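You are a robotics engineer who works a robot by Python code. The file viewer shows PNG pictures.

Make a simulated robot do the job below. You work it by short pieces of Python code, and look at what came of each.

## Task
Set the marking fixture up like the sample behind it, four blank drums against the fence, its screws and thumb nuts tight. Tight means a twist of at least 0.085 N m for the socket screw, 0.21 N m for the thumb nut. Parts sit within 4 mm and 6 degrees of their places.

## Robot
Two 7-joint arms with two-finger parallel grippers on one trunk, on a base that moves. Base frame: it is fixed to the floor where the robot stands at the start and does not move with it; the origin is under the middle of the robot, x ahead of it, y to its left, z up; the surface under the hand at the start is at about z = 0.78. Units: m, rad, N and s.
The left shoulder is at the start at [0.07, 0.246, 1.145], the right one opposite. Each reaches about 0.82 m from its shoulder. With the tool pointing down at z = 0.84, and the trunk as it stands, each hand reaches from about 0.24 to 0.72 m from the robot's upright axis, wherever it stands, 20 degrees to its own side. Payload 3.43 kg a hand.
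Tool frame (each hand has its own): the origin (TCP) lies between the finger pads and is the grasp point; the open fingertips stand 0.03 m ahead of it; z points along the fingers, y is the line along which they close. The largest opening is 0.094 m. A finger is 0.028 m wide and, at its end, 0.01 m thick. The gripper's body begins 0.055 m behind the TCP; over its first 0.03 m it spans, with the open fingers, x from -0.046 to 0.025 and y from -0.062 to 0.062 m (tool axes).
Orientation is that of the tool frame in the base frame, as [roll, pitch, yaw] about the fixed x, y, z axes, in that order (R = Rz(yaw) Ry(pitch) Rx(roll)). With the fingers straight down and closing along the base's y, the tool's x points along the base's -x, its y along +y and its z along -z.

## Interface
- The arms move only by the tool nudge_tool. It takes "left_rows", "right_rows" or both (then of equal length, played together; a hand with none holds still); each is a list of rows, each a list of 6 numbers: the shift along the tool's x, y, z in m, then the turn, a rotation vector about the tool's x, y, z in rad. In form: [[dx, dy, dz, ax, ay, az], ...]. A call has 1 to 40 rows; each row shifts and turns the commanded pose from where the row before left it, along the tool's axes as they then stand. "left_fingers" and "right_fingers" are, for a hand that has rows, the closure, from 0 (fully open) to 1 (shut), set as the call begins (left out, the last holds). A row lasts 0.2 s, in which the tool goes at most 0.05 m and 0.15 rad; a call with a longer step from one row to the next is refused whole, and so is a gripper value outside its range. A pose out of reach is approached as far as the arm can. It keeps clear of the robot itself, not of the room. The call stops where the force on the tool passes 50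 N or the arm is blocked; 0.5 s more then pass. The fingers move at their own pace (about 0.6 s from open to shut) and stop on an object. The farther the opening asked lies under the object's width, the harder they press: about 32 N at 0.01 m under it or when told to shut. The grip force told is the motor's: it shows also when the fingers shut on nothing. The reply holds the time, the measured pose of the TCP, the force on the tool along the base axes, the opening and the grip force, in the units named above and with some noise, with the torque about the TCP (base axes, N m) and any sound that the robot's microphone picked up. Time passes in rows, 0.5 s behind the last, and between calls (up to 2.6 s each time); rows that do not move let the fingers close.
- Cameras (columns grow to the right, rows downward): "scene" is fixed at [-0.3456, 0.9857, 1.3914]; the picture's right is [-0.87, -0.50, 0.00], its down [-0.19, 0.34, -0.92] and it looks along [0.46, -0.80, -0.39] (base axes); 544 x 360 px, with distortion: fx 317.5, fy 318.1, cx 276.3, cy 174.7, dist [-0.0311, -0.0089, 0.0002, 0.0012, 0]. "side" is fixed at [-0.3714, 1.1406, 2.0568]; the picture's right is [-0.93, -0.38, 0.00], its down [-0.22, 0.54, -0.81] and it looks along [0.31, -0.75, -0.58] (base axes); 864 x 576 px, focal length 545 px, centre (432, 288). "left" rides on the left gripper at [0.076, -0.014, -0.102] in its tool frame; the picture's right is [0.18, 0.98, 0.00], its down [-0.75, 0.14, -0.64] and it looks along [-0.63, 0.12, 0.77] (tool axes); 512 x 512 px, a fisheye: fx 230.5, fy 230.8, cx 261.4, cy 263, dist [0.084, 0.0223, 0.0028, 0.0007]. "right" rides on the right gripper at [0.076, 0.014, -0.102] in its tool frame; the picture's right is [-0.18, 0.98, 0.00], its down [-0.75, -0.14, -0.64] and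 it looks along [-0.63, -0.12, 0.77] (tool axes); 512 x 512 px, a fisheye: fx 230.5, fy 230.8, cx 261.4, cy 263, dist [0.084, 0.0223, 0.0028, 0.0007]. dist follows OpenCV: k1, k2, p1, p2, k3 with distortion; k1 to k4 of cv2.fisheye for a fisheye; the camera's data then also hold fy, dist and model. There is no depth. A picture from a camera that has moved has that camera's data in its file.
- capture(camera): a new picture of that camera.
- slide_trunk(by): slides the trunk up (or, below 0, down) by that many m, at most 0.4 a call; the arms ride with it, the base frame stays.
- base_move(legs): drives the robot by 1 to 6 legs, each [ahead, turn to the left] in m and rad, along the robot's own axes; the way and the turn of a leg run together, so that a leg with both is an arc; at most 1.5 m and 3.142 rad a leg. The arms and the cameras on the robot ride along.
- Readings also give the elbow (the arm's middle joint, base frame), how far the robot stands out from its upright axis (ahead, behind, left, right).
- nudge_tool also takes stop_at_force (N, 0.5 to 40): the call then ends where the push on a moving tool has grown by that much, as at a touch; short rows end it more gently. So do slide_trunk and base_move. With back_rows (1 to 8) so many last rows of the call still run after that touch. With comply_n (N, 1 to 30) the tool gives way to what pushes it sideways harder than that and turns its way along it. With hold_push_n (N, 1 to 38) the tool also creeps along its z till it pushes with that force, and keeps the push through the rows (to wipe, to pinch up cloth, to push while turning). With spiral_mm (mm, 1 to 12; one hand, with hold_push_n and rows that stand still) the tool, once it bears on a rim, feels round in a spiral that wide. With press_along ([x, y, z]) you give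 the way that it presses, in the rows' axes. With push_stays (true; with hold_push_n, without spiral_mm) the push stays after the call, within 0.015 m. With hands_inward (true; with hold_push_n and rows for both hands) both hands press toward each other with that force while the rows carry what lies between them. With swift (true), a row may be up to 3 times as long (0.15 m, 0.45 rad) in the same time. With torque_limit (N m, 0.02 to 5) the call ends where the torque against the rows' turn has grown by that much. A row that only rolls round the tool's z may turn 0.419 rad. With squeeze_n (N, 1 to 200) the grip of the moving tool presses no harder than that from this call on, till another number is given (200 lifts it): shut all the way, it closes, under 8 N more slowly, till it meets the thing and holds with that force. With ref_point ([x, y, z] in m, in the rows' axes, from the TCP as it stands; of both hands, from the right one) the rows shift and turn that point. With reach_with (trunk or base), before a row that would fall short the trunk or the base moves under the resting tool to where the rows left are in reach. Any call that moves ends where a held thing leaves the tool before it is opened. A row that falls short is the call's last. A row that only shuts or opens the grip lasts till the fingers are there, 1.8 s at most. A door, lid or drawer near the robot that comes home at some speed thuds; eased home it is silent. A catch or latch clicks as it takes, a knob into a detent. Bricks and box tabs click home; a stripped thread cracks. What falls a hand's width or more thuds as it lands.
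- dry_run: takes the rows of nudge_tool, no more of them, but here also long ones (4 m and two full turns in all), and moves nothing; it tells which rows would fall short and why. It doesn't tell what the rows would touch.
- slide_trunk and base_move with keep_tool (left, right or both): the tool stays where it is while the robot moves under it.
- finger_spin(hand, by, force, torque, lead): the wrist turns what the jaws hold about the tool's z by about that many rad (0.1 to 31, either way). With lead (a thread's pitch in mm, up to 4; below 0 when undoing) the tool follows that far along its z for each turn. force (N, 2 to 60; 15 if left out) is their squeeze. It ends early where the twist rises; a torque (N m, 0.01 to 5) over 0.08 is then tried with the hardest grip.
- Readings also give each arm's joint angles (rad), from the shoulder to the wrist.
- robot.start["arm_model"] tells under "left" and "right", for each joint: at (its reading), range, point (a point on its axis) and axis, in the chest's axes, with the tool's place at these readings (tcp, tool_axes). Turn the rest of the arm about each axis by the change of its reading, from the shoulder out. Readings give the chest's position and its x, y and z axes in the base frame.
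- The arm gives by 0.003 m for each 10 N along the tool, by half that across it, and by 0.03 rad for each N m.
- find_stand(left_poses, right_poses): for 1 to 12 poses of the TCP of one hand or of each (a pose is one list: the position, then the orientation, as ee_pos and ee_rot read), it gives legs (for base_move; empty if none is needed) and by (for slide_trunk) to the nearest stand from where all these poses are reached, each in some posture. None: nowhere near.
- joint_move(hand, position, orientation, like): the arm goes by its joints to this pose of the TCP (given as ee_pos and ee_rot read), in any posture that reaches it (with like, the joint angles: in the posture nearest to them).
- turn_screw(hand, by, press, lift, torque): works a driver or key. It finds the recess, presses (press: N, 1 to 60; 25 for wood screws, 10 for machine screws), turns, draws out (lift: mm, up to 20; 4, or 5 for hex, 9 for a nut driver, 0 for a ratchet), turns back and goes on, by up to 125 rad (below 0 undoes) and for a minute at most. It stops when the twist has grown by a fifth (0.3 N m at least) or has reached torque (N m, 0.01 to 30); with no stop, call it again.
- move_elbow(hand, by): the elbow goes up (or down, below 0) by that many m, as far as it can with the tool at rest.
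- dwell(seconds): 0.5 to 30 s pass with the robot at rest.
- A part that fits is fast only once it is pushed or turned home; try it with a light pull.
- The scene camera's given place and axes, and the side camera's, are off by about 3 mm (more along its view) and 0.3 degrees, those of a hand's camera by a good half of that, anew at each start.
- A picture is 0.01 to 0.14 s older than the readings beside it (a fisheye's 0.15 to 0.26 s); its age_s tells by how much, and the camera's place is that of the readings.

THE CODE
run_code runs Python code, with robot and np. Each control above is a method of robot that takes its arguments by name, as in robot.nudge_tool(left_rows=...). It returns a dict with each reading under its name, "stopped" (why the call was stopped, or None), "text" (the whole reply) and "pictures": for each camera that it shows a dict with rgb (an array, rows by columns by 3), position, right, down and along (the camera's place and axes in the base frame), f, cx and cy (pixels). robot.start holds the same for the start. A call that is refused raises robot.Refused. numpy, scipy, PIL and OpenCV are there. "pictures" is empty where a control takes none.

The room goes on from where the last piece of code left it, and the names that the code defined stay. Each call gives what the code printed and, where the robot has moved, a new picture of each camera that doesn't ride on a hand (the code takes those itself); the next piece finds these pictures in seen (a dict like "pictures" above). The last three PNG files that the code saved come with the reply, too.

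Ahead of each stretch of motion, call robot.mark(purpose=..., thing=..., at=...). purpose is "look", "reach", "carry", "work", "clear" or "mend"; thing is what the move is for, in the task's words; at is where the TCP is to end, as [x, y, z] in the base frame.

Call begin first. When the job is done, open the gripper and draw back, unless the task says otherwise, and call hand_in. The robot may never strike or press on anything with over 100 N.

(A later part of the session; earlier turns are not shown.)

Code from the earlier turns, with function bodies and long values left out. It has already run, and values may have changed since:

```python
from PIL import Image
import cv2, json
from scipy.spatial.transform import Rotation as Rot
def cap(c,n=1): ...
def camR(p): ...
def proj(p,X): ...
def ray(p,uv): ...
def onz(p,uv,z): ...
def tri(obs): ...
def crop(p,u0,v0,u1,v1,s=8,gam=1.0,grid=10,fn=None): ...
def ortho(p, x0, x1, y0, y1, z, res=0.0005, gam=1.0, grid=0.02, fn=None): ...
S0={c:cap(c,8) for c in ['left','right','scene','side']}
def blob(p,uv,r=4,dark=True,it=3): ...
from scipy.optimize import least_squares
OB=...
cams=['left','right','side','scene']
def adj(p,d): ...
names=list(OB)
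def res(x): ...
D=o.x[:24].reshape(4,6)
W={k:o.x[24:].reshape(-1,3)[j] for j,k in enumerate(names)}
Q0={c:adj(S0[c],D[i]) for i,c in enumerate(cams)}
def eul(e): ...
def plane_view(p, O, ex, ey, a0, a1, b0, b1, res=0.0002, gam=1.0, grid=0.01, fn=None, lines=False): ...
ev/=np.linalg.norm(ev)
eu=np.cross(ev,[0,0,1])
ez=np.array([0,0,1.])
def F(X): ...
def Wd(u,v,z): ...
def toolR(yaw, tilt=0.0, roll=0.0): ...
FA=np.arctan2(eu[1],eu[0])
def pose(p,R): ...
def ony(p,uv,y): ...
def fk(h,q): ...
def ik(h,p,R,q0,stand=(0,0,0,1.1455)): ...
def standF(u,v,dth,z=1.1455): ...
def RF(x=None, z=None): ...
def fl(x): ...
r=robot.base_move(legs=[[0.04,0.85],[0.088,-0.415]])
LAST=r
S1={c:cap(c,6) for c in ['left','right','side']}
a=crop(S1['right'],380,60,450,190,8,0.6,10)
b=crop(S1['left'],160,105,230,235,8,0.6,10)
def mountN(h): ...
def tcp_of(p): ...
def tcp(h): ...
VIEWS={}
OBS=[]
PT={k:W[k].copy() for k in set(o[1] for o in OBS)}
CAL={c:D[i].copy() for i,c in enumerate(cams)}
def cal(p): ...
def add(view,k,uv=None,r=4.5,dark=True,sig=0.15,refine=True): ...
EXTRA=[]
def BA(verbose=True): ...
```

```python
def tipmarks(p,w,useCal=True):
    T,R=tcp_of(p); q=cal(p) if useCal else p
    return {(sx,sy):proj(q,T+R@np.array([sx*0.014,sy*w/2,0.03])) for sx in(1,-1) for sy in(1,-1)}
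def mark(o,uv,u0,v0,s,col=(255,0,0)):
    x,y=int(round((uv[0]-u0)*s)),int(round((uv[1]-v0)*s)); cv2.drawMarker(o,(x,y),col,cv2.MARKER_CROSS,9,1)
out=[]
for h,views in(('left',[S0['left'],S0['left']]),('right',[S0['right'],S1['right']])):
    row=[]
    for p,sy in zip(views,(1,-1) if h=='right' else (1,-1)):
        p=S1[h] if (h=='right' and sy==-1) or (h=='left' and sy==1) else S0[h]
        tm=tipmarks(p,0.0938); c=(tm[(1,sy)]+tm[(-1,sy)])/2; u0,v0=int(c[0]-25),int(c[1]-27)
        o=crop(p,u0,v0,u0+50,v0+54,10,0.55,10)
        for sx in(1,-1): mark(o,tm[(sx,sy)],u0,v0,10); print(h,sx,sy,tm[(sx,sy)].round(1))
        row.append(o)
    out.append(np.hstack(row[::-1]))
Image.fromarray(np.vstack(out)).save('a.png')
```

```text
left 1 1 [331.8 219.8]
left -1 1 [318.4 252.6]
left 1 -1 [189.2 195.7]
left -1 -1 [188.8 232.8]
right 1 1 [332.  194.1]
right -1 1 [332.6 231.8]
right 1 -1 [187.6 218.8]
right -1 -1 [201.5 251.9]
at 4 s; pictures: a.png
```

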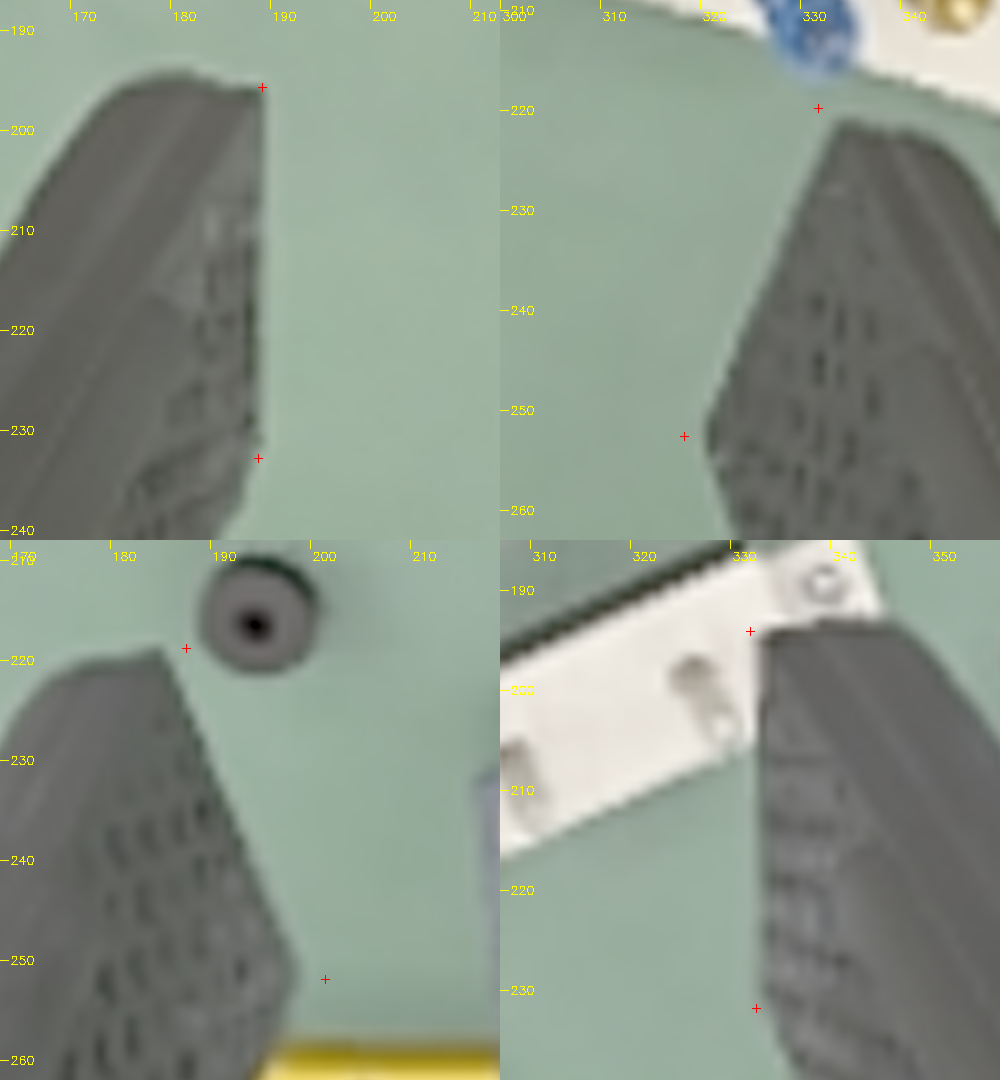

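```python
from scipy.spatial.transform import Slerp
from scipy.ndimage import gaussian_filter1d
TIPS={'left':{(1,-1):(189.2,195.8),(-1,-1):(189.0,231.5),(1,1):(333.7,220.7),(-1,1):(320.3,252.5)},
      'right':{(1,-1):(185.1,218.8),(-1,-1):(198.8,251.2),(1,1):(332.8,194),(-1,1):(332.8,230)}}
def tipcon(d,X):
    r=[]
    for h in TIPS:
        p=S0[h]; T,R=tcp_of(p); q=adj(p,d[h]); e=np.array([proj(q,T+R@np.array([sx*0.0136,sy*0.0477,0.03]))-uv for (sx,sy),uv in TIPS[h].items()])
        m=e.mean(0); r+=[m[0]/0.3,m[1]/0.7]+list((e-m).ravel()/0.8)
    return np.array(r)
EXTRA[:]=[tipcon]; BA(['stN','stF','nr','fr','nl','fl'])
def path(T0,R0,wps,v=0.038,w=0.125,blend=0.25,n=None):
    ps=[np.array(T0)]+[np.array(p) for p,_ in wps]; Rs=[R0]+[R for _,R in wps]
    c=[max(np.linalg.norm(ps[i+1]-ps[i])/v,Rot.from_matrix(Rs[i+1]@Rs[i].T).magnitude()/w,1e-3) for i in range(len(wps))]
    s=np.r_[0,np.cumsum(c)]; tot=s[-1]; N=600; t=np.linspace(0,tot,N)
    P_=np.stack([np.interp(t,s,np.array(ps)[:,k]) for k in range(3)],1)
    q=Slerp(s,Rot.from_matrix(np.array(Rs)))(np.clip(t,0,tot)).as_quat()
    for i in range(1,N):
        if q[i]@q[i-1]<0: q[i]*=-1
    if len(wps)>1 and blend>0:
        sg=max(blend*min(c)/tot*N,0.5); pad=min(int(4*sg)+1,N-1)
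        def sm(A):
            E=np.vstack([2*A[0]-A[pad:0:-1],A,2*A[-1]-A[-2:-pad-2:-1]]); return gaussian_filter1d(E,sg,axis=0,mode='nearest')[pad:pad+N]
        P_=sm(P_); q=sm(q); P_[-1]=ps[-1]
    if n is None: n=int(np.ceil(tot+min(2.5,0.6*tot+0.6)))
    n=max(n,1); k=np.arange(n)+0.5; ra=max(min(2.5,n/2),1e-6); sp=np.minimum(1,np.minimum(k/ra,(n-k)/ra)); f=np.cumsum(sp)/sp.sum()*(N-1)
    Pn=np.stack([np.interp(f,np.arange(N),P_[:,j]) for j in range(3)],1); qn=np.stack([np.interp(f,np.arange(N),q[:,j]) for j in range(4)],1)
    Rn=Rot.from_quat(qn).as_matrix(); Rn[-1]=Rs[-1]
    rows=[];p=ps[0];R=R0
    for a,b in zip(Pn,Rn):
        rows.append([float(x) for x in np.r_[R.T@(a-p),Rot.from_matrix(R.T@b).as_rotvec()]]); p,R=a,b
    return rows
LOG=[]
def rep(r,hs):
    global LAST; LAST=r
    s='t=%s stopped=%s'%(r.get('time'),r['stopped'])
    for h in hs:
        T,R=tcp(h); LOG.append((h,T,R,r[h+'_ee_pos'],r[h+'_ee_rot']))
        B=np.array([eu,ev,ez]); 
        s+='\n %s F=%s z=%s x=%s f=%s tq=%s w=%s grip=%s q=%s'%(h,F(T).round(4),(B@R[:,2]).round(3),(B@R[:,0]).round(3),(B@np.array(r[h+'_ft_force'])).round(1),r[h+'_torque'],r[h+'_width'],r[h+'_finger_force'],r[h+'_joint angles'])
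    known=('time','left_','right_','trunk travel','robot x','stands out','chest ')
    for l in r['text'].split('\n'):
        if not l.startswith(known): s+='\n  >> '+l
    print(s); return r
def go(h,wps,fingers=None,v=0.038,w=0.125,blend=0.25,n=None,still=0,dry=False,**kw):
    T,R=tcp(h); rows=path(T,R,wps,v,w,blend,n)+[[0.]*6]*still
    if dry: print(len(rows),robot.dry_run(**{h+'_rows':rows})['text']); return
    a={h+'_rows':rows}
    if fingers is not None: a[h+'_fingers']=float(fingers)
    return rep(robot.nudge_tool(**a,**kw),[h])
def go2(wl,wr,fl_=None,fr_=None,v=0.038,w=0.125,blend=0.25,dry=False,**kw):
    A=tcp('left');B=tcp('right'); n=max(len(path(*A,wl,v,w,blend)),len(path(*B,wr,v,w,blend)))
    a={'left_rows':path(*A,wl,v,w,blend,n),'right_rows':path(*B,wr,v,w,blend,n)}
    if dry: print(n,robot.dry_run(**a)['text']); return
    if fl_ is not None: a['left_fingers']=float(fl_)
    if fr_ is not None: a['right_fingers']=float(fr_)
    return rep(robot.nudge_tool(**a,**kw),['left','right'])
def clo(w): return float(np.clip(1-w/0.094,0,1))
def grip(h,f,n=1,**kw): return rep(robot.nudge_tool(**{h+'_rows':[[0.]*6]*n,h+'_fingers':float(f)},**kw),[h])
bc=np.mean([PT[k] for k in('bNb','bNs','bFs','bFb')],0); bd=PT['bFs']+PT['bFb']-PT['bNb']-PT['bNs']; byaw=np.arctan2(bd[1],bd[0])-np.pi/2
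print(bc,np.degrees(byaw))
tg=np.array([bc[0],bc[1],0.90]); Rg=toolR(byaw)
go('left',[(tg+[0,0,0.05],Rg),(tg,Rg)],dry=True)
robot.mark(purpose='reach',thing='V-block',at=fl([bc[0],bc[1],0.842]))
go('left',[(tg+[0,0,0.05],Rg),(tg,Rg)])
VIEWS['2left']=cap('left',8); crop(VIEWS['2left'],60,20,460,330,3,0.8,20,'a.png')
```

```text
left cal mm/mrad [ 1.05  0.38 -1.18 -5.02 -0.65 -0.58] sd [0.4  0.54 0.64 1.86 1.3  0.7 ]
right cal mm/mrad [ 0.98 -0.06  1.09  0.42  2.16  0.96] sd [0.37 0.53 0.68 1.87 1.47 0.81]
fl [0.0119 0.0933 0.803 ] [('0left', [0.1, 0.3]), ('0right', [-0.1, -0.5]), ('0side', [-0.0, -0.1]), ('1right', [0.0, 0.1]), ('1left', [-0.1, -0.2])]
fr [ 0.0119 -0.0923  0.8036] [('0left', [0.2, 0.1]), ('0right', [-0.0, -0.3]), ('0side', [-0.1, 0.0]), ('1right', [-0.1, 0.1]), ('1left', [-0.1, -0.1])]
nl [-0.014   0.0934  0.8032] [('0left', [0.0, 0.2]), ('0right', [-0.1, -0.5]), ('0side', [-0.1, -0.1]), ('1right', [0.1, 0.1]), ('1left', [-0.0, -0.2])]
nr [-0.014  -0.0924  0.8035] [('0left', [0.3, 0.3]), ('0right', [-0.0, -0.3]), ('0side', [0.1, -0.1]), ('1right', [-0.0, -0.0]), ('1left', [-0.1, 0.0])]
stF [0.129  0.2892 0.8461] [('0left', [0.0, 0.1]), ('0side', [-0.2, 0.1]), ('1right', [0.1, 0.2]), ('1left', [-0.1, -0.6])]
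stN [0.0599 0.2586 0.8464] [('0left', [0.4, 0.0]), ('0side', [-0.4, -0.0]), ('1right', [-0.0, 0.1]), ('1left', [-0.1, -0.4])]
[0.43976675 0.55008602 0.79008109] -46.89434147677967
14 every row is in reach
t=7.6 stopped=None
 left F=[0.0917 0.2721 0.9006] z=[ 0.003  0.002 -1.   ] x=[-0.404  0.915  0.001] f=[-0.3  0.7 -1.5] tq=[-0.04, 0.0, -0.01] w=0.0938 grip=0.0 q=[2.423, 0.096, -0.07, 1.785, 0.143, -0.73, -1.143]
  >> left joints allow a turn about the tool's z of: [2.793, -2.443]
at 8 s; pictures: scene, side, a.png
```

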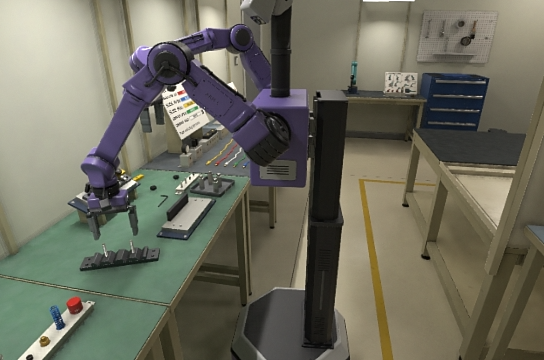

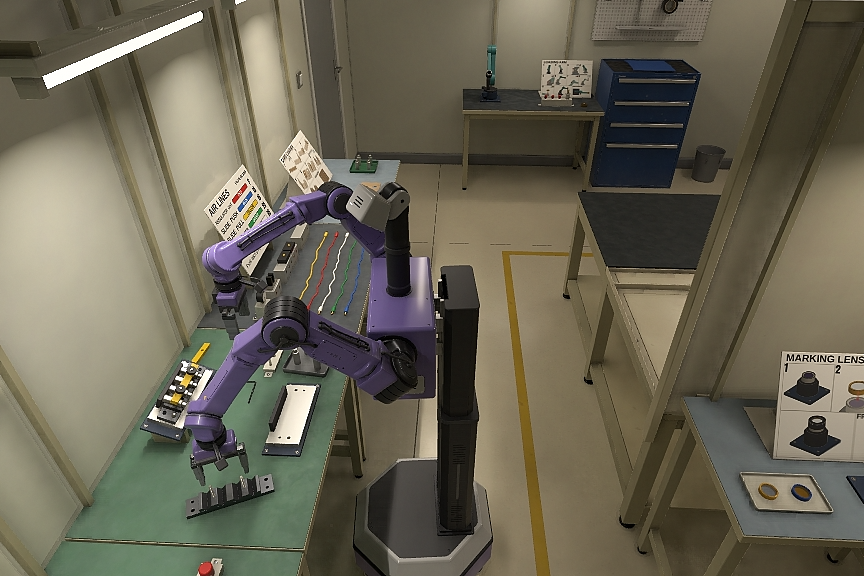

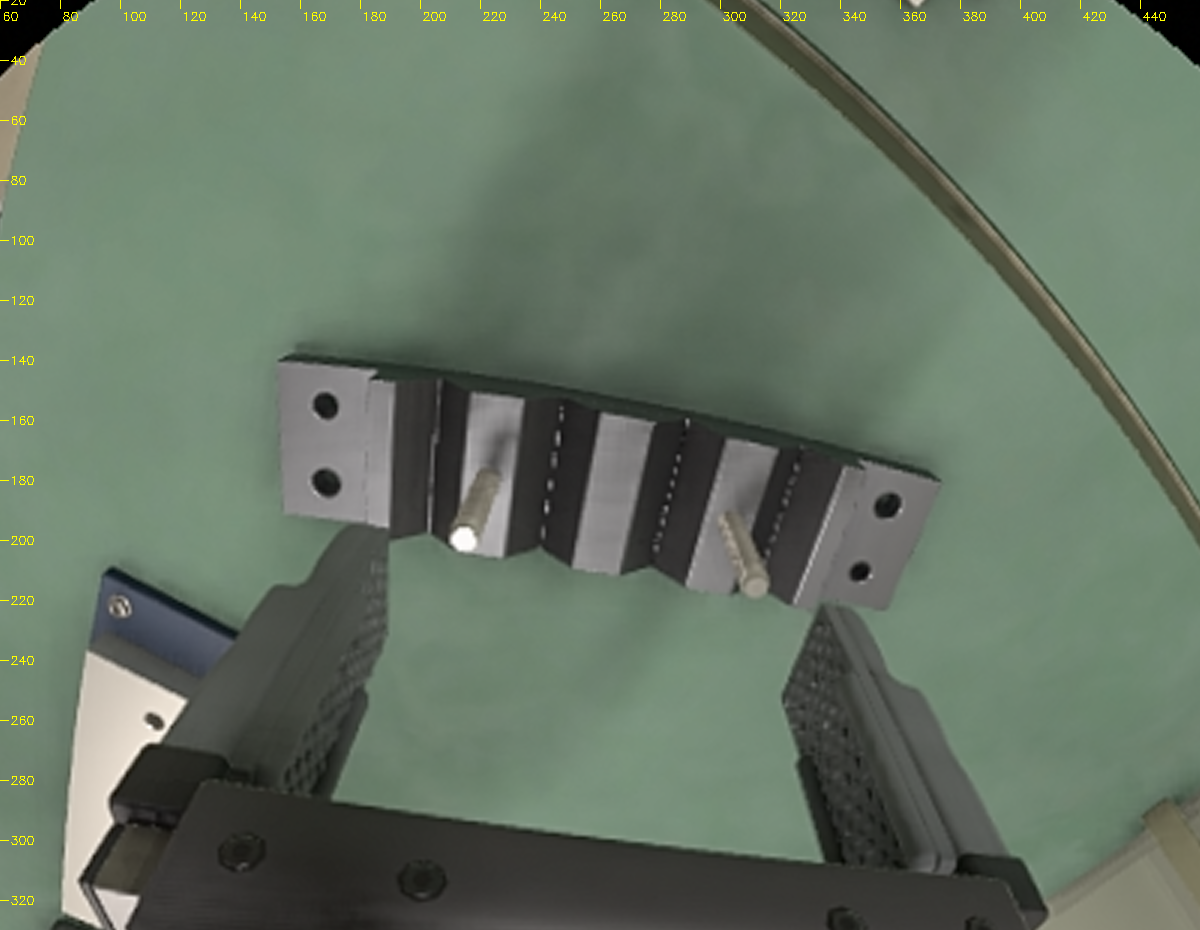

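```python
print(LAST['text'])
print(F(tcp_of(VIEWS['2left'])[0]))
VIEWS['2left']=cap('left',8); print(F(tcp_of(VIEWS['2left'])[0]))
for k in('bNb','bNs','bFs','bFb'): add('2left',k,r=7.5)
add('2left','stN',(214.5,199.5),r=5.5,dark=False,sig=0.4); add('2left','stF',(311.3,214.5),refine=False,sig=0.5)
BA(['stN','stF','bNb','bNs','bFs','bFb'])
bc=np.mean([PT[k] for k in('bNb','bNs','bFs','bFb')],0); bd=PT['bFs']+PT['bFb']-PT['bNb']-PT['bNs']; byaw=np.arctan2(bd[1],bd[0])-np.pi/2
print(F(bc),np.degrees(byaw))
dl=bd/np.linalg.norm(bd); dl[2]=0; dn=np.cross(dl,[0,0,1]); q=cal(VIEWS['2left'])
a=plane_view(q,[bc[0],bc[1],bc[2]],dl,dn,-0.12,0.12,-0.035,0.035,0.0002,0.7,lines=True)
b=plane_view(q,[bc[0],bc[1],0.801],dl,dn,-0.12,0.12,-0.035,0.035,0.0002,0.7,lines=True)
c=plane_view(q,np.array([bc[0],bc[1],0.779])+0.026*dn,dl,-ez,-0.12,0.12,-0.035,0.005,0.0002,0.7,lines=True)
d=plane_view(cal(S1['right']),np.array([bc[0],bc[1],0.779])+0.026*dn,dl,-ez,-0.12,0.12,-0.035,0.005,0.0002,0.5,lines=True)
Image.fromarray(np.vstack([a,b,c,d])).save('a.png')
```

```text
time: 7.6
left_ee_pos: [0.4372, 0.5483, 0.9001]
left_ee_rot: [3.138, 0.0, 2.32]
left_ft_force: [-0.5, 0.6, -1.5]
left_torque: [-0.04, 0.0, -0.01]
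left_width: 0.0938
left_finger_force: 0.0
left_joint angles: [2.423, 0.096, -0.07, 1.785, 0.143, -0.73, -1.143]
left_elbow: [0.2457, 0.4399, 1.3387]
right_ee_pos: [0.5526, 0.2677, 1.1381]
right_ee_rot: [3.141, 0.001, -2.71]
right_ft_force: [-0.3, 0.3, -0.3]
right_torque: [-0.01, 0.0, 0.03]
right_width: 0.0939
right_finger_force: 0.1
right_joint angles: [2.686, -0.119, 0.585, 1.403, 0.291, -1.541, 1.073]
right_elbow: [0.3865, -0.0168, 1.3892]
left joints allow a turn about the tool's z of: [2.793, -2.443]
trunk travel left (down, up): [-0.725, 0.115]
robot x, y, heading: [0.1023, 0.0671, 0.433]
stands out: [0.567, 0.272, 0.391, 0.309]
chest position: [0.1052, 0.0695, 1.1442]
chest axes: [[0.9071, 0.4209, -0.0001], [-0.4209, 0.9071, 0.0], [0.0001, 0.0001, 1.0]]
[0.09165448 0.27213648 0.90057609]
[0.09165448 0.27213648 0.90057609]
2left bNb [168.72 180.79] shift [ 1.22 -1.93] d 9.4
2left bNs [168.51 155.1 ] shift [ 1.24 -1.82] d 8.6
2left bFs [346.45 210.43] shift [ 0.52 -1.63] d 6.5
2left bFb [355.67 188.44] shift [ 0.44 -1.58] d 8.6
2left stN [214.69 199.83] shift [0.19 0.33] d 8.3
2left stF [311.3 214.5] shift [0. 0.] d 0
left cal mm/mrad [ 1.09  1.48 -0.56 -6.52 -2.58 -0.5 ] sd [0.59 0.68 0.57 1.62 1.13 0.85]
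right cal mm/mrad [ 0.84 -0.26  1.77  2.12  0.54  1.3 ] sd [0.31 0.51 0.65 1.61 1.19 0.75]
bFb [0.1742 0.3242 0.7887] [('0left', [-0.2, -0.2]), ('0side', [0.0, 0.0]), ('1right', [0.1, 0.2]), ('1left', [-0.0, -0.1]), ('2left', [0.1, 0.0])]
bFs [0.1847 0.3005 0.7884] [('0left', [-0.0, -0.1]), ('0side', [0.2, 0.1]), ('1right', [0.0, 0.1]), ('1left', [0.0, -0.2]), ('2left', [0.1, 0.1])]
bNb [0.0154 0.2251 0.7888] [('0left', [-0.1, 0.1]), ('0side', [-0.2, 0.3]), ('1right', [0.0, 0.2]), ('1left', [0.3, -0.2]), ('2left', [-0.1, 0.0])]
bNs [0.0049 0.2488 0.789 ] [('0left', [-0.1, 0.1]), ('1right', [0.0, 0.3]), ('1left', [0.2, -0.1]), ('2left', [-0.1, 0.0])]
stF [0.1293 0.2901 0.8448] [('0left', [-0.1, -0.4]), ('0side', [0.0, 0.2]), ('1right', [0.0, -0.2]), ('1left', [0.1, -1.1]), ('2left', [0.6, 0.4])]
stN [0.0606 0.2592 0.8457] [('0left', [0.2, -0.0]), ('0side', [-0.4, -0.2]), ('1right', [0.0, 0.2]), ('1left', [-0.2, -0.4]), ('2left', [0.0, -0.1])]
[0.09483632 0.27466127 0.78874298] -46.82550157964937
at 8 s; pictures: a.png
```

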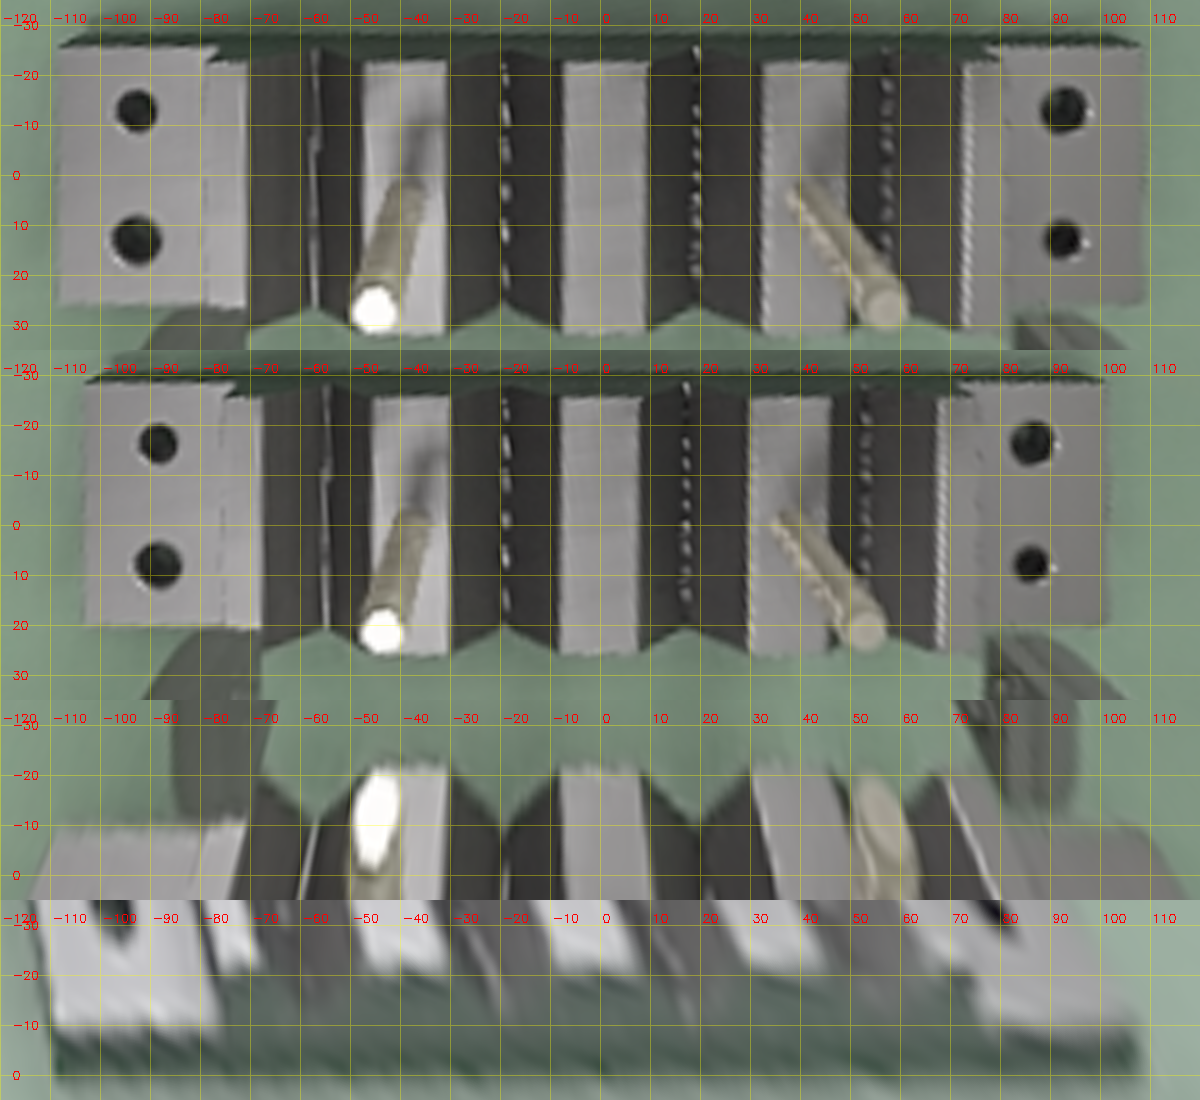

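```python
tg=np.array([bc[0],bc[1],0.842]); Rg=toolR(byaw)
go('left',[(tg+[0,0,0.035],Rg),(tg,Rg)],v=0.02)
print('aim',F(tg))
VIEWS['3left']=cap('left',6); crop(VIEWS['3left'],60,100,460,330,3,0.8,20,'a.png')
```

```text
t=9.1 stopped=None
 left F=[0.0949 0.2747 0.8417] z=[-0.006 -0.001 -1.   ] x=[-0.404  0.915  0.002] f=[-0.1 -0.2 -0.3] tq=[0.01, 0.0, -0.01] w=0.0938 grip=0.1 q=[2.253, 0.103, -0.065, 1.71, 0.131, -0.632, -1.187]
  >> left joints allow a turn about the tool's z of: [2.793, -3.316]
aim [0.09483632 0.27466127 0.842     ]
at 9 s; pictures: scene, side, a.png
```

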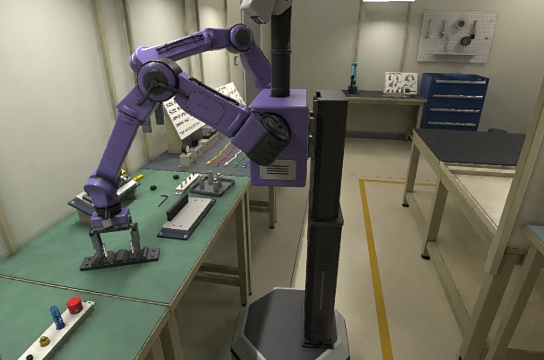

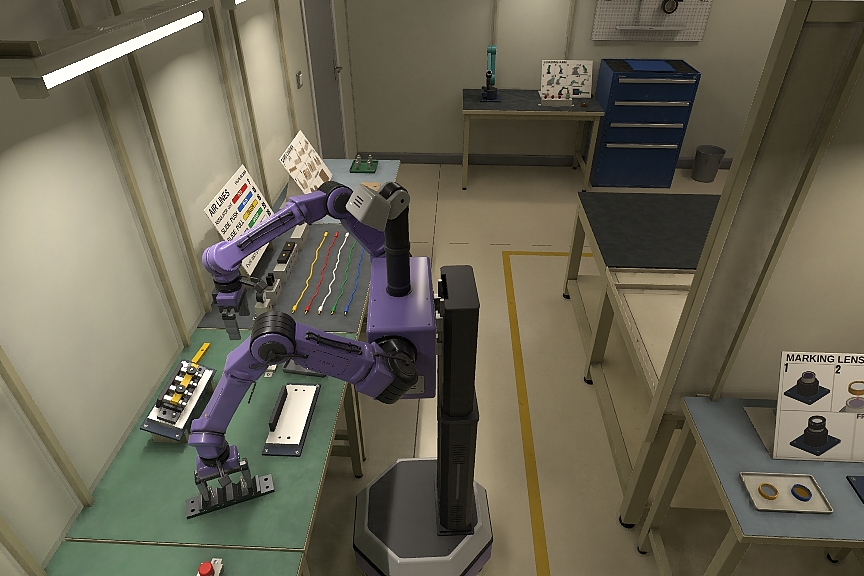

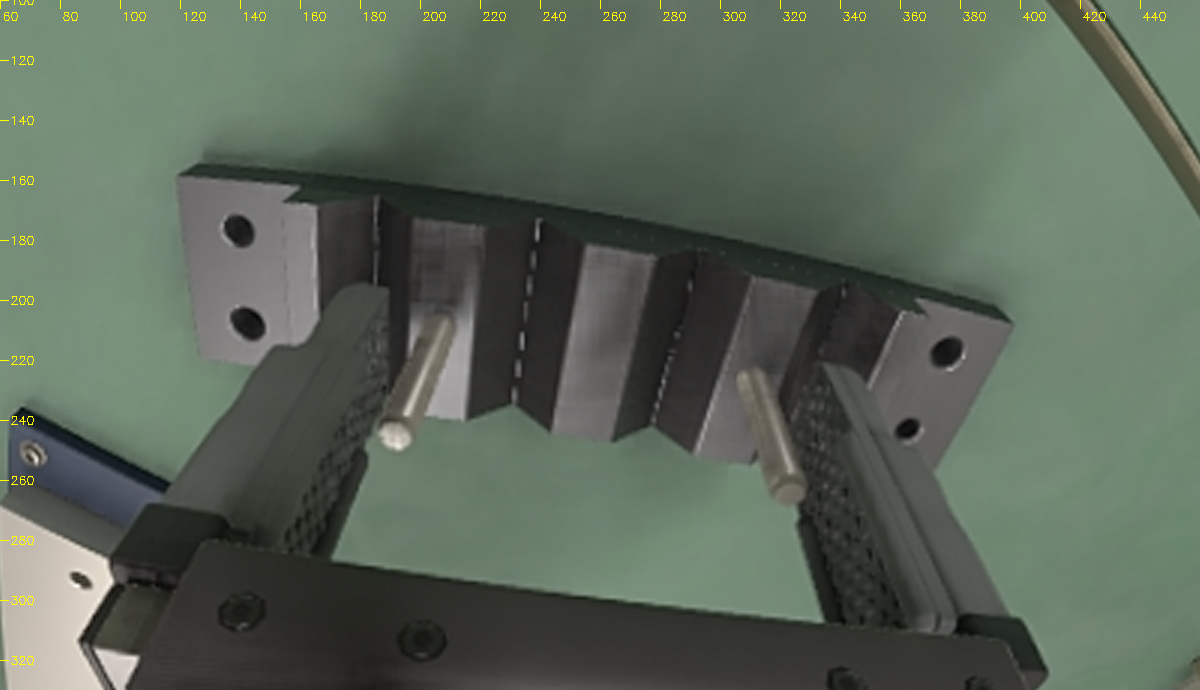

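```python
for k in('bNb','bNs','bFs','bFb'): add('3left',k,r=9 if k!='bFs' else 7,sig=0.25)
BA(['bNb','bNs','bFs','bFb'])
grip('left',1.0,2)
T,R=tcp('left')
def fixt():
    c=np.mean([PT[k] for k in('nr','fr','nl','fl')],0); d=PT['nl']+PT['fl']-PT['nr']-PT['fr']; return c,np.arctan2(d[1],d[0])-np.pi/2
fc,fy_=fixt(); print(F(fc),np.degrees(fy_))
wl=[(T+[0,0,0.07],toolR(byaw)),(np.array([*(fc-0.012*eu+0.03*ev)[:2],0.92]),toolR(fy_-0.05)),(np.array([fc[0],fc[1],0.842+0.0245+0.012]),toolR(fy_))]
RD=toolR(FA+np.pi/2)
wr=[(np.array([*PT['P1t'][:2],0.97]),toolR(FA+1.3)),(np.array([*PT['P1t'][:2],0.875]),RD)]
go2(wl,wr,dry=True)
```

```text
3left bNb [142.64 207.69] shift [1.53 0.32] d 10.9
3left bNs [139.76 176.79] shift [1.68 0.73] d 10.2
3left bFs [362.26 242.83] shift [-0.9   0.17] d 7.3
3left bFb [375.32 217.2 ] shift [-1.09  0.34] d 10.0
left cal mm/mrad [ 1.72  0.67 -0.85 -4.02 -2.2   0.23] sd [0.63 0.57 0.57 1.47 1.19 0.87]
right cal mm/mrad [ 0.84 -0.35  1.82  3.06  0.27  1.46] sd [0.3  0.51 0.64 1.66 1.18 0.75]
bFb [0.1746 0.3246 0.7883] [('0left', [-0.2, -0.2]), ('0side', [0.0, 0.0]), ('1right', [0.1, 0.1]), ('1left', [0.0, -0.3]), ('2left', [-0.0, 0.1]), ('3left', [0.8, -0.1])]
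bFs [0.1851 0.3009 0.788 ] [('0left', [-0.1, -0.1]), ('0side', [0.2, 0.1]), ('1right', [0.0, 0.1]), ('1left', [0.1, -0.3]), ('2left', [-0.0, 0.1]), ('3left', [0.7, -0.0])]
bNb [0.0157 0.2254 0.7883] [('0left', [-0.1, 0.1]), ('0side', [-0.2, 0.3]), ('1right', [0.0, 0.2]), ('1left', [0.3, -0.2]), ('2left', [0.0, 0.1]), ('3left', [-1.3, -0.1])]
bNs [0.0053 0.2491 0.7884] [('0left', [-0.1, 0.1]), ('1right', [0.0, 0.3]), ('1left', [0.2, -0.1]), ('2left', [0.1, 0.1]), ('3left', [-1.4, -0.4])]
t=9.8 stopped=None
 left F=[0.0946 0.2746 0.8415] z=[-0.005 -0.001 -1.   ] x=[-0.404  0.915  0.001] f=[-0.7 -0.2  0. ] tq=[0.15, -0.22, 0.0] w=0.0835 grip=31.8 q=[2.253, 0.103, -0.065, 1.712, 0.131, -0.628, -1.187]
  >> left joints allow a turn about the tool's z of: [2.793, -3.316]
[3.31853244e-04 8.22230961e-04 8.01727414e-01] 19.27593642468286
15 every row is in reach
at 10 s; pictures: scene, side
```

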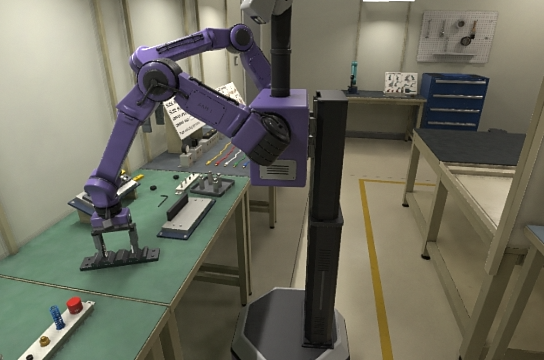

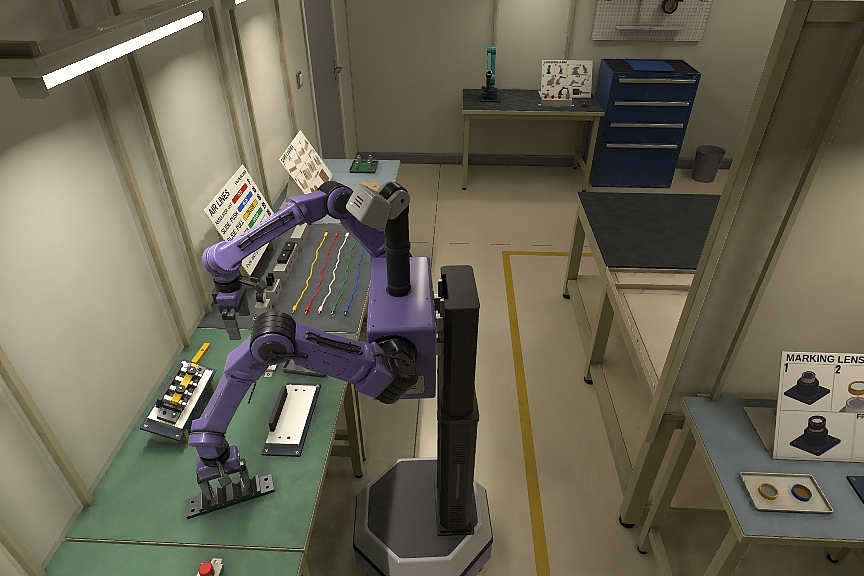

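```python
for i,o in enumerate(OBS):
    if o[0] in('3left',): OBS[i]=(o[0],o[1],o[2],1.0)
    if o[0] in('2left',) and o[1][0]=='b': OBS[i]=(o[0],o[1],o[2],0.35)
BA(False); fc,fy_=fixt()
VIEWS['4left']=cap('left',6)
robot.mark(purpose='carry',thing='V-block',at=fl([fc[0],fc[1],0.866]))
wl=[(T+[0,0,0.075],toolR(byaw)),(np.array([fc[0],fc[1],0.925]),toolR(fy_))]
go2(wl,wr,fr_=clo(0.034),v=0.034,w=0.11)
VIEWS['5left']=cap('left',8);VIEWS['5right']=cap('right',8)
crop(VIEWS['5left'],60,60,460,330,3,0.8,20,'a.png');crop(VIEWS['5right'],20,20,500,330,2.5,0.8,20,'b.png')
```

```text
left cal mm/mrad [ 1.19  1.25 -0.59 -5.92 -2.42 -0.36] sd [0.6  0.67 0.57 1.63 1.15 0.86]
right cal mm/mrad [ 0.84 -0.27  1.74  2.31  0.55  1.28] sd [0.31 0.51 0.65 1.68 1.23 0.76]
t=13.0 stopped=stopped in row 9 (left hand): the held thing left the tool; the commanded pose is now the measured one
 left F=[0.0729 0.2134 0.9199] z=[ 0.005 -0.003 -1.   ] x=[-0.644  0.765 -0.005] f=[-0.4  0.4  0.1] tq=[-0.06, -0.04, -0.02] w=0.0 grip=24.2 q=[2.431, 0.49, 0.356, 1.913, -0.628, -0.951, -0.056]
 right F=[ 0.116  -0.1096  1.0603] z=[-0.003 -0.001 -1.   ] x=[-0.79  -0.613  0.003] f=[-0.1  0.4 -0.3] tq=[-0.05, 0.01, 0.02] w=0.0333 grip=0.1 q=[2.609, 0.131, 0.555, 1.682, -0.063, -1.281, 0.443]
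  >> left joints allow a turn about the tool's z of: [3.316, -3.665]
  >> right joints allow a turn about the tool's z of: [2.094, -4.712]
  >> stopped in row 9 (left hand): the held thing left the tool; the commanded pose is now the measured one
at 13 s; pictures: scene, side, a.png, b.png
```

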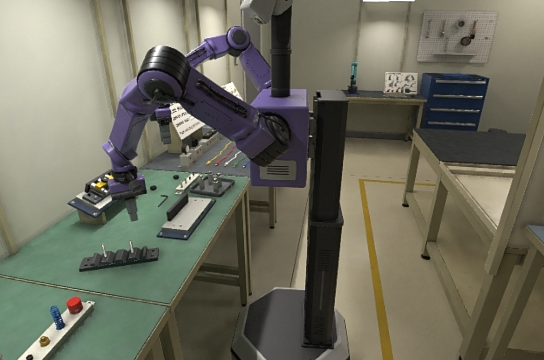

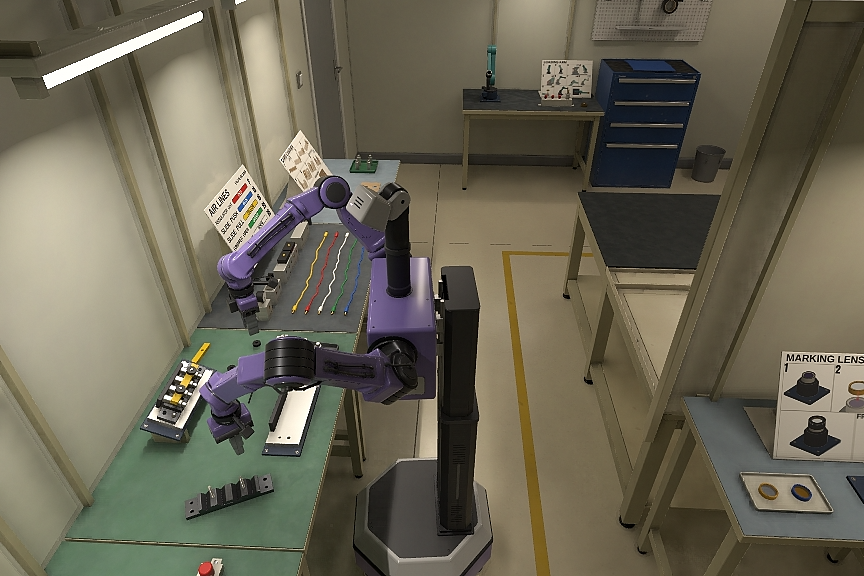

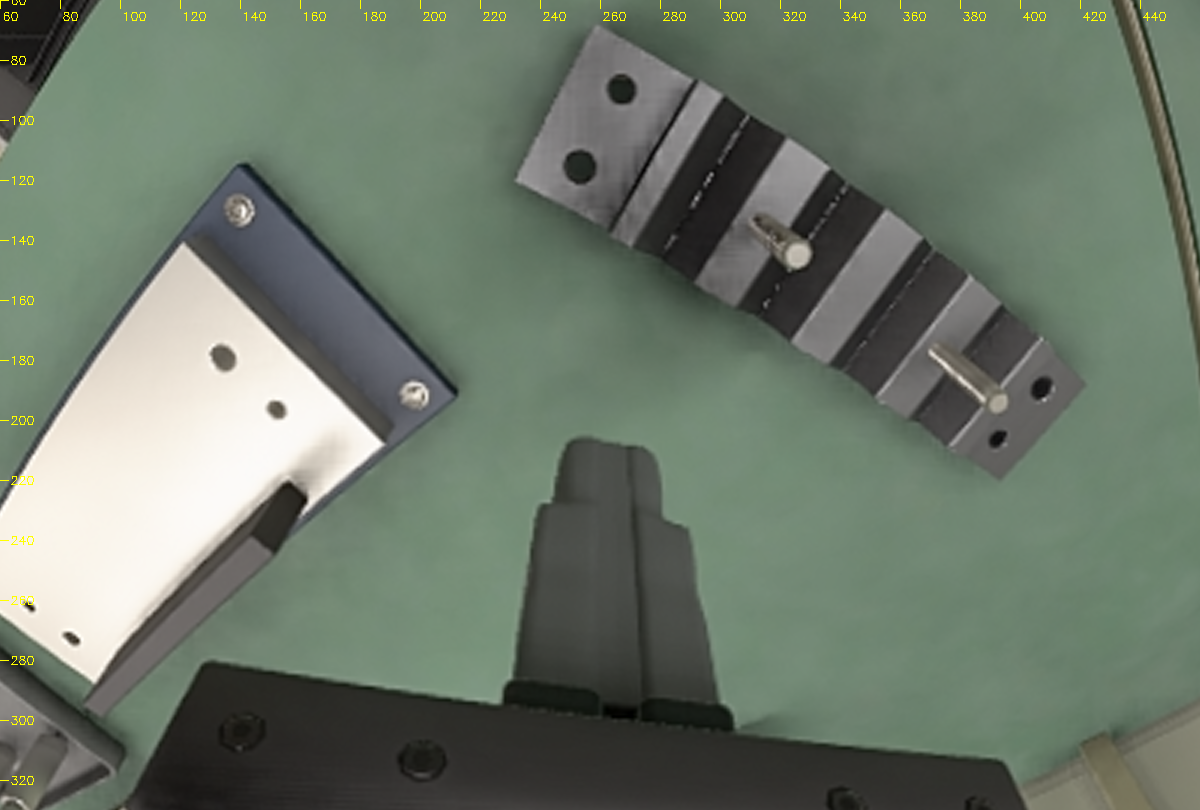

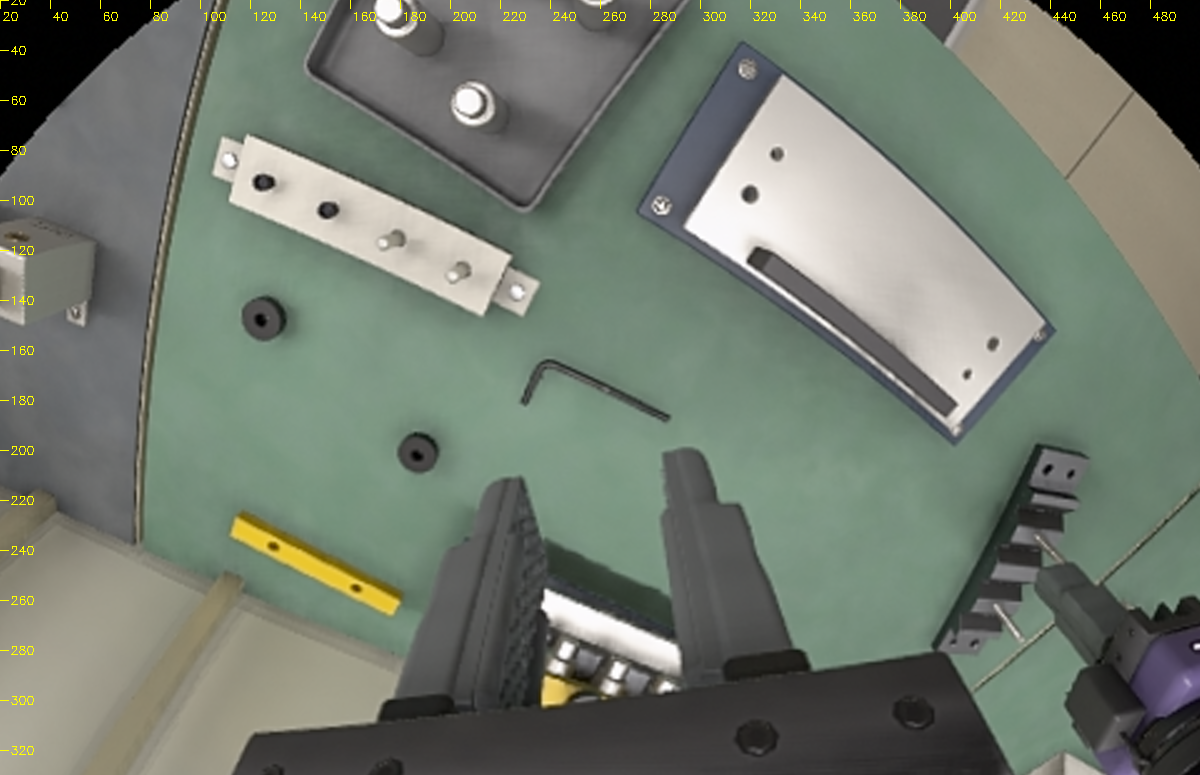

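```python
q=cal(VIEWS['5left'])
for k in('bNb','bNs','bFs','bFb'):
    uv0=proj(q,PT[k]); uv,d=blob(q,uv0,7); print(k,(uv-uv0).round(2),F(onz(q,uv,0.7888)).round(4),F(PT[k]).round(4))
add('5left','nl',r=7,sig=0.2);add('5left','fl',r=5.5,sig=0.2);add('5left','fr',r=4.5,sig=0.3)
for k in('nr','fr','nl','fl'): add('5right',k,r=5)
add('5left','c1',(139.6,130),refine=False,sig=0.4);add('5left','c2',(198,191.7),refine=False,sig=0.4)
BA(['nr','fr','nl','fl','c1','c2']); fc,fy_=fixt(); print(F(fc),np.degrees(fy_))
q=cal(VIEWS['5left']); q2=cal(VIEWS['5right'])
a=plane_view(q,fc,-ev,-eu,-0.14,0.14,-0.06,0.06,0.00025,1,lines=True)
b=plane_view(q2,fc,-ev,-eu,-0.14,0.14,-0.06,0.06,0.00025,1,lines=True)
Image.fromarray(np.vstack([a,b])).save('a.png')
T,R=tcp_of(VIEWS['5left'])
a=plane_view(q,T+R[:,0]*0.0136,R[:,1],R[:,2],-0.03,0.03,-0.05,0.04,0.00015,0.6,lines=True,grid=0.005)
b=plane_view(q,Wd(F(fc)[0],0.0755,fc[2]),eu,-ez,0.01,0.07,-0.06,0.03,0.00015,0.8,lines=True,grid=0.005)
Image.fromarray(np.hstack([a,b])).save('b.png')
crop(VIEWS['5right'],95,50,300,280,5,0.8,10,'c.png')
```

```text
bNb [3.85 0.5 ] [0.0181 0.2275 0.7888] [0.0154 0.2251 0.789 ]
bNs [-1.5  -1.11] [0.0033 0.2484 0.7888] [0.005  0.2488 0.789 ]
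bFs [-1.61 -2.34] [0.1805 0.3    0.7888] [0.1849 0.3005 0.7885]
bFb [-0.2  -7.44] [0.1656 0.3275 0.7888] [0.1744 0.3242 0.7887]
5left nl [119.58 185.98] shift [-5.28 -8.  ] d 9.3
5left fl [140.9  207.36] shift [-1.96 -2.04] d 7.4
5left fr [ 84.61 284.81] shift [-1.58  2.1 ] d 6.6
5right nr [314.79  72.28] shift [-1.57 -1.76] d 6.5
5right fr [303.82  89.16] shift [-2.89 -1.63] d 6.7
5right nl [415.31 140.72] shift [ 4.86 -4.84] d 6.8
5right fl [401.22 163.61] shift [0.69 5.21] d 7.7
5left c1 [139.6 130. ] shift [0. 0.] d 0
5left c2 [198.  191.7] shift [0. 0.] d 0
left cal mm/mrad [  1.12   3.     0.75 -11.19   0.09  -1.04] sd [0.36 0.7  0.66 1.27 1.06 0.64]
right cal mm/mrad [ 1.25  0.81  2.26 -1.63  3.84  1.16] sd [0.38 0.71 0.7  1.53 1.25 0.76]
c1 [-0.0476  0.1433  0.768 ] [('0left', [8.2, -2.7]), ('0side', [0.3, 8.1]), ('5left', [-0.1, 1.5])]
c2 [0.0503 0.1268 0.7425] [('0left', [0.3, -0.8]), ('0side', [0.2, 9.3]), ('5left', [-0.0, 0.6])]
fl [0.0123 0.093  0.8023] [('0left', [0.1, 0.2]), ('0right', [0.1, -0.7]), ('0side', [-0.1, -0.1]), ('1right', [0.0, -0.0]), ('1left', [0.0, -0.3]), ('5left', [1.3, 1.7]), ('5right', [-0.1, -5.7])]
fr [ 0.0123 -0.0932  0.803 ] [('0left', [-0.1, 0.2]), ('0right', [-0.1, -0.2]), ('0side', [-0.1, -0.2]), ('1right', [-0.4, 0.1]), ('1left', [-0.0, -0.1]), ('5left', [0.8, -1.7]), ('5right', [2.9, 0.8])]
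nl [-0.014   0.0931  0.8026] [('0left', [-0.1, -0.1]), ('0right', [0.0, -0.9]), ('0side', [-0.1, -0.2]), ('1right', [0.1, -0.2]), ('1left', [0.0, -0.4]), ('5left', [4.3, 7.5]), ('5right', [-4.1, 4.2])]
nr [-0.0136 -0.0935  0.8028] [('0left', [-0.0, 0.4]), ('0right', [-0.4, -0.3]), ('0side', [0.1, -0.3]), ('1right', [-0.5, 0.0]), ('1left', [0.1, -0.0]), ('5right', [1.4, 0.8])]
[-7.45197343e-04 -1.76438104e-04  8.02684466e-01] 19.24144306358138
at 13 s; pictures: a.png, b.png, c.png
```

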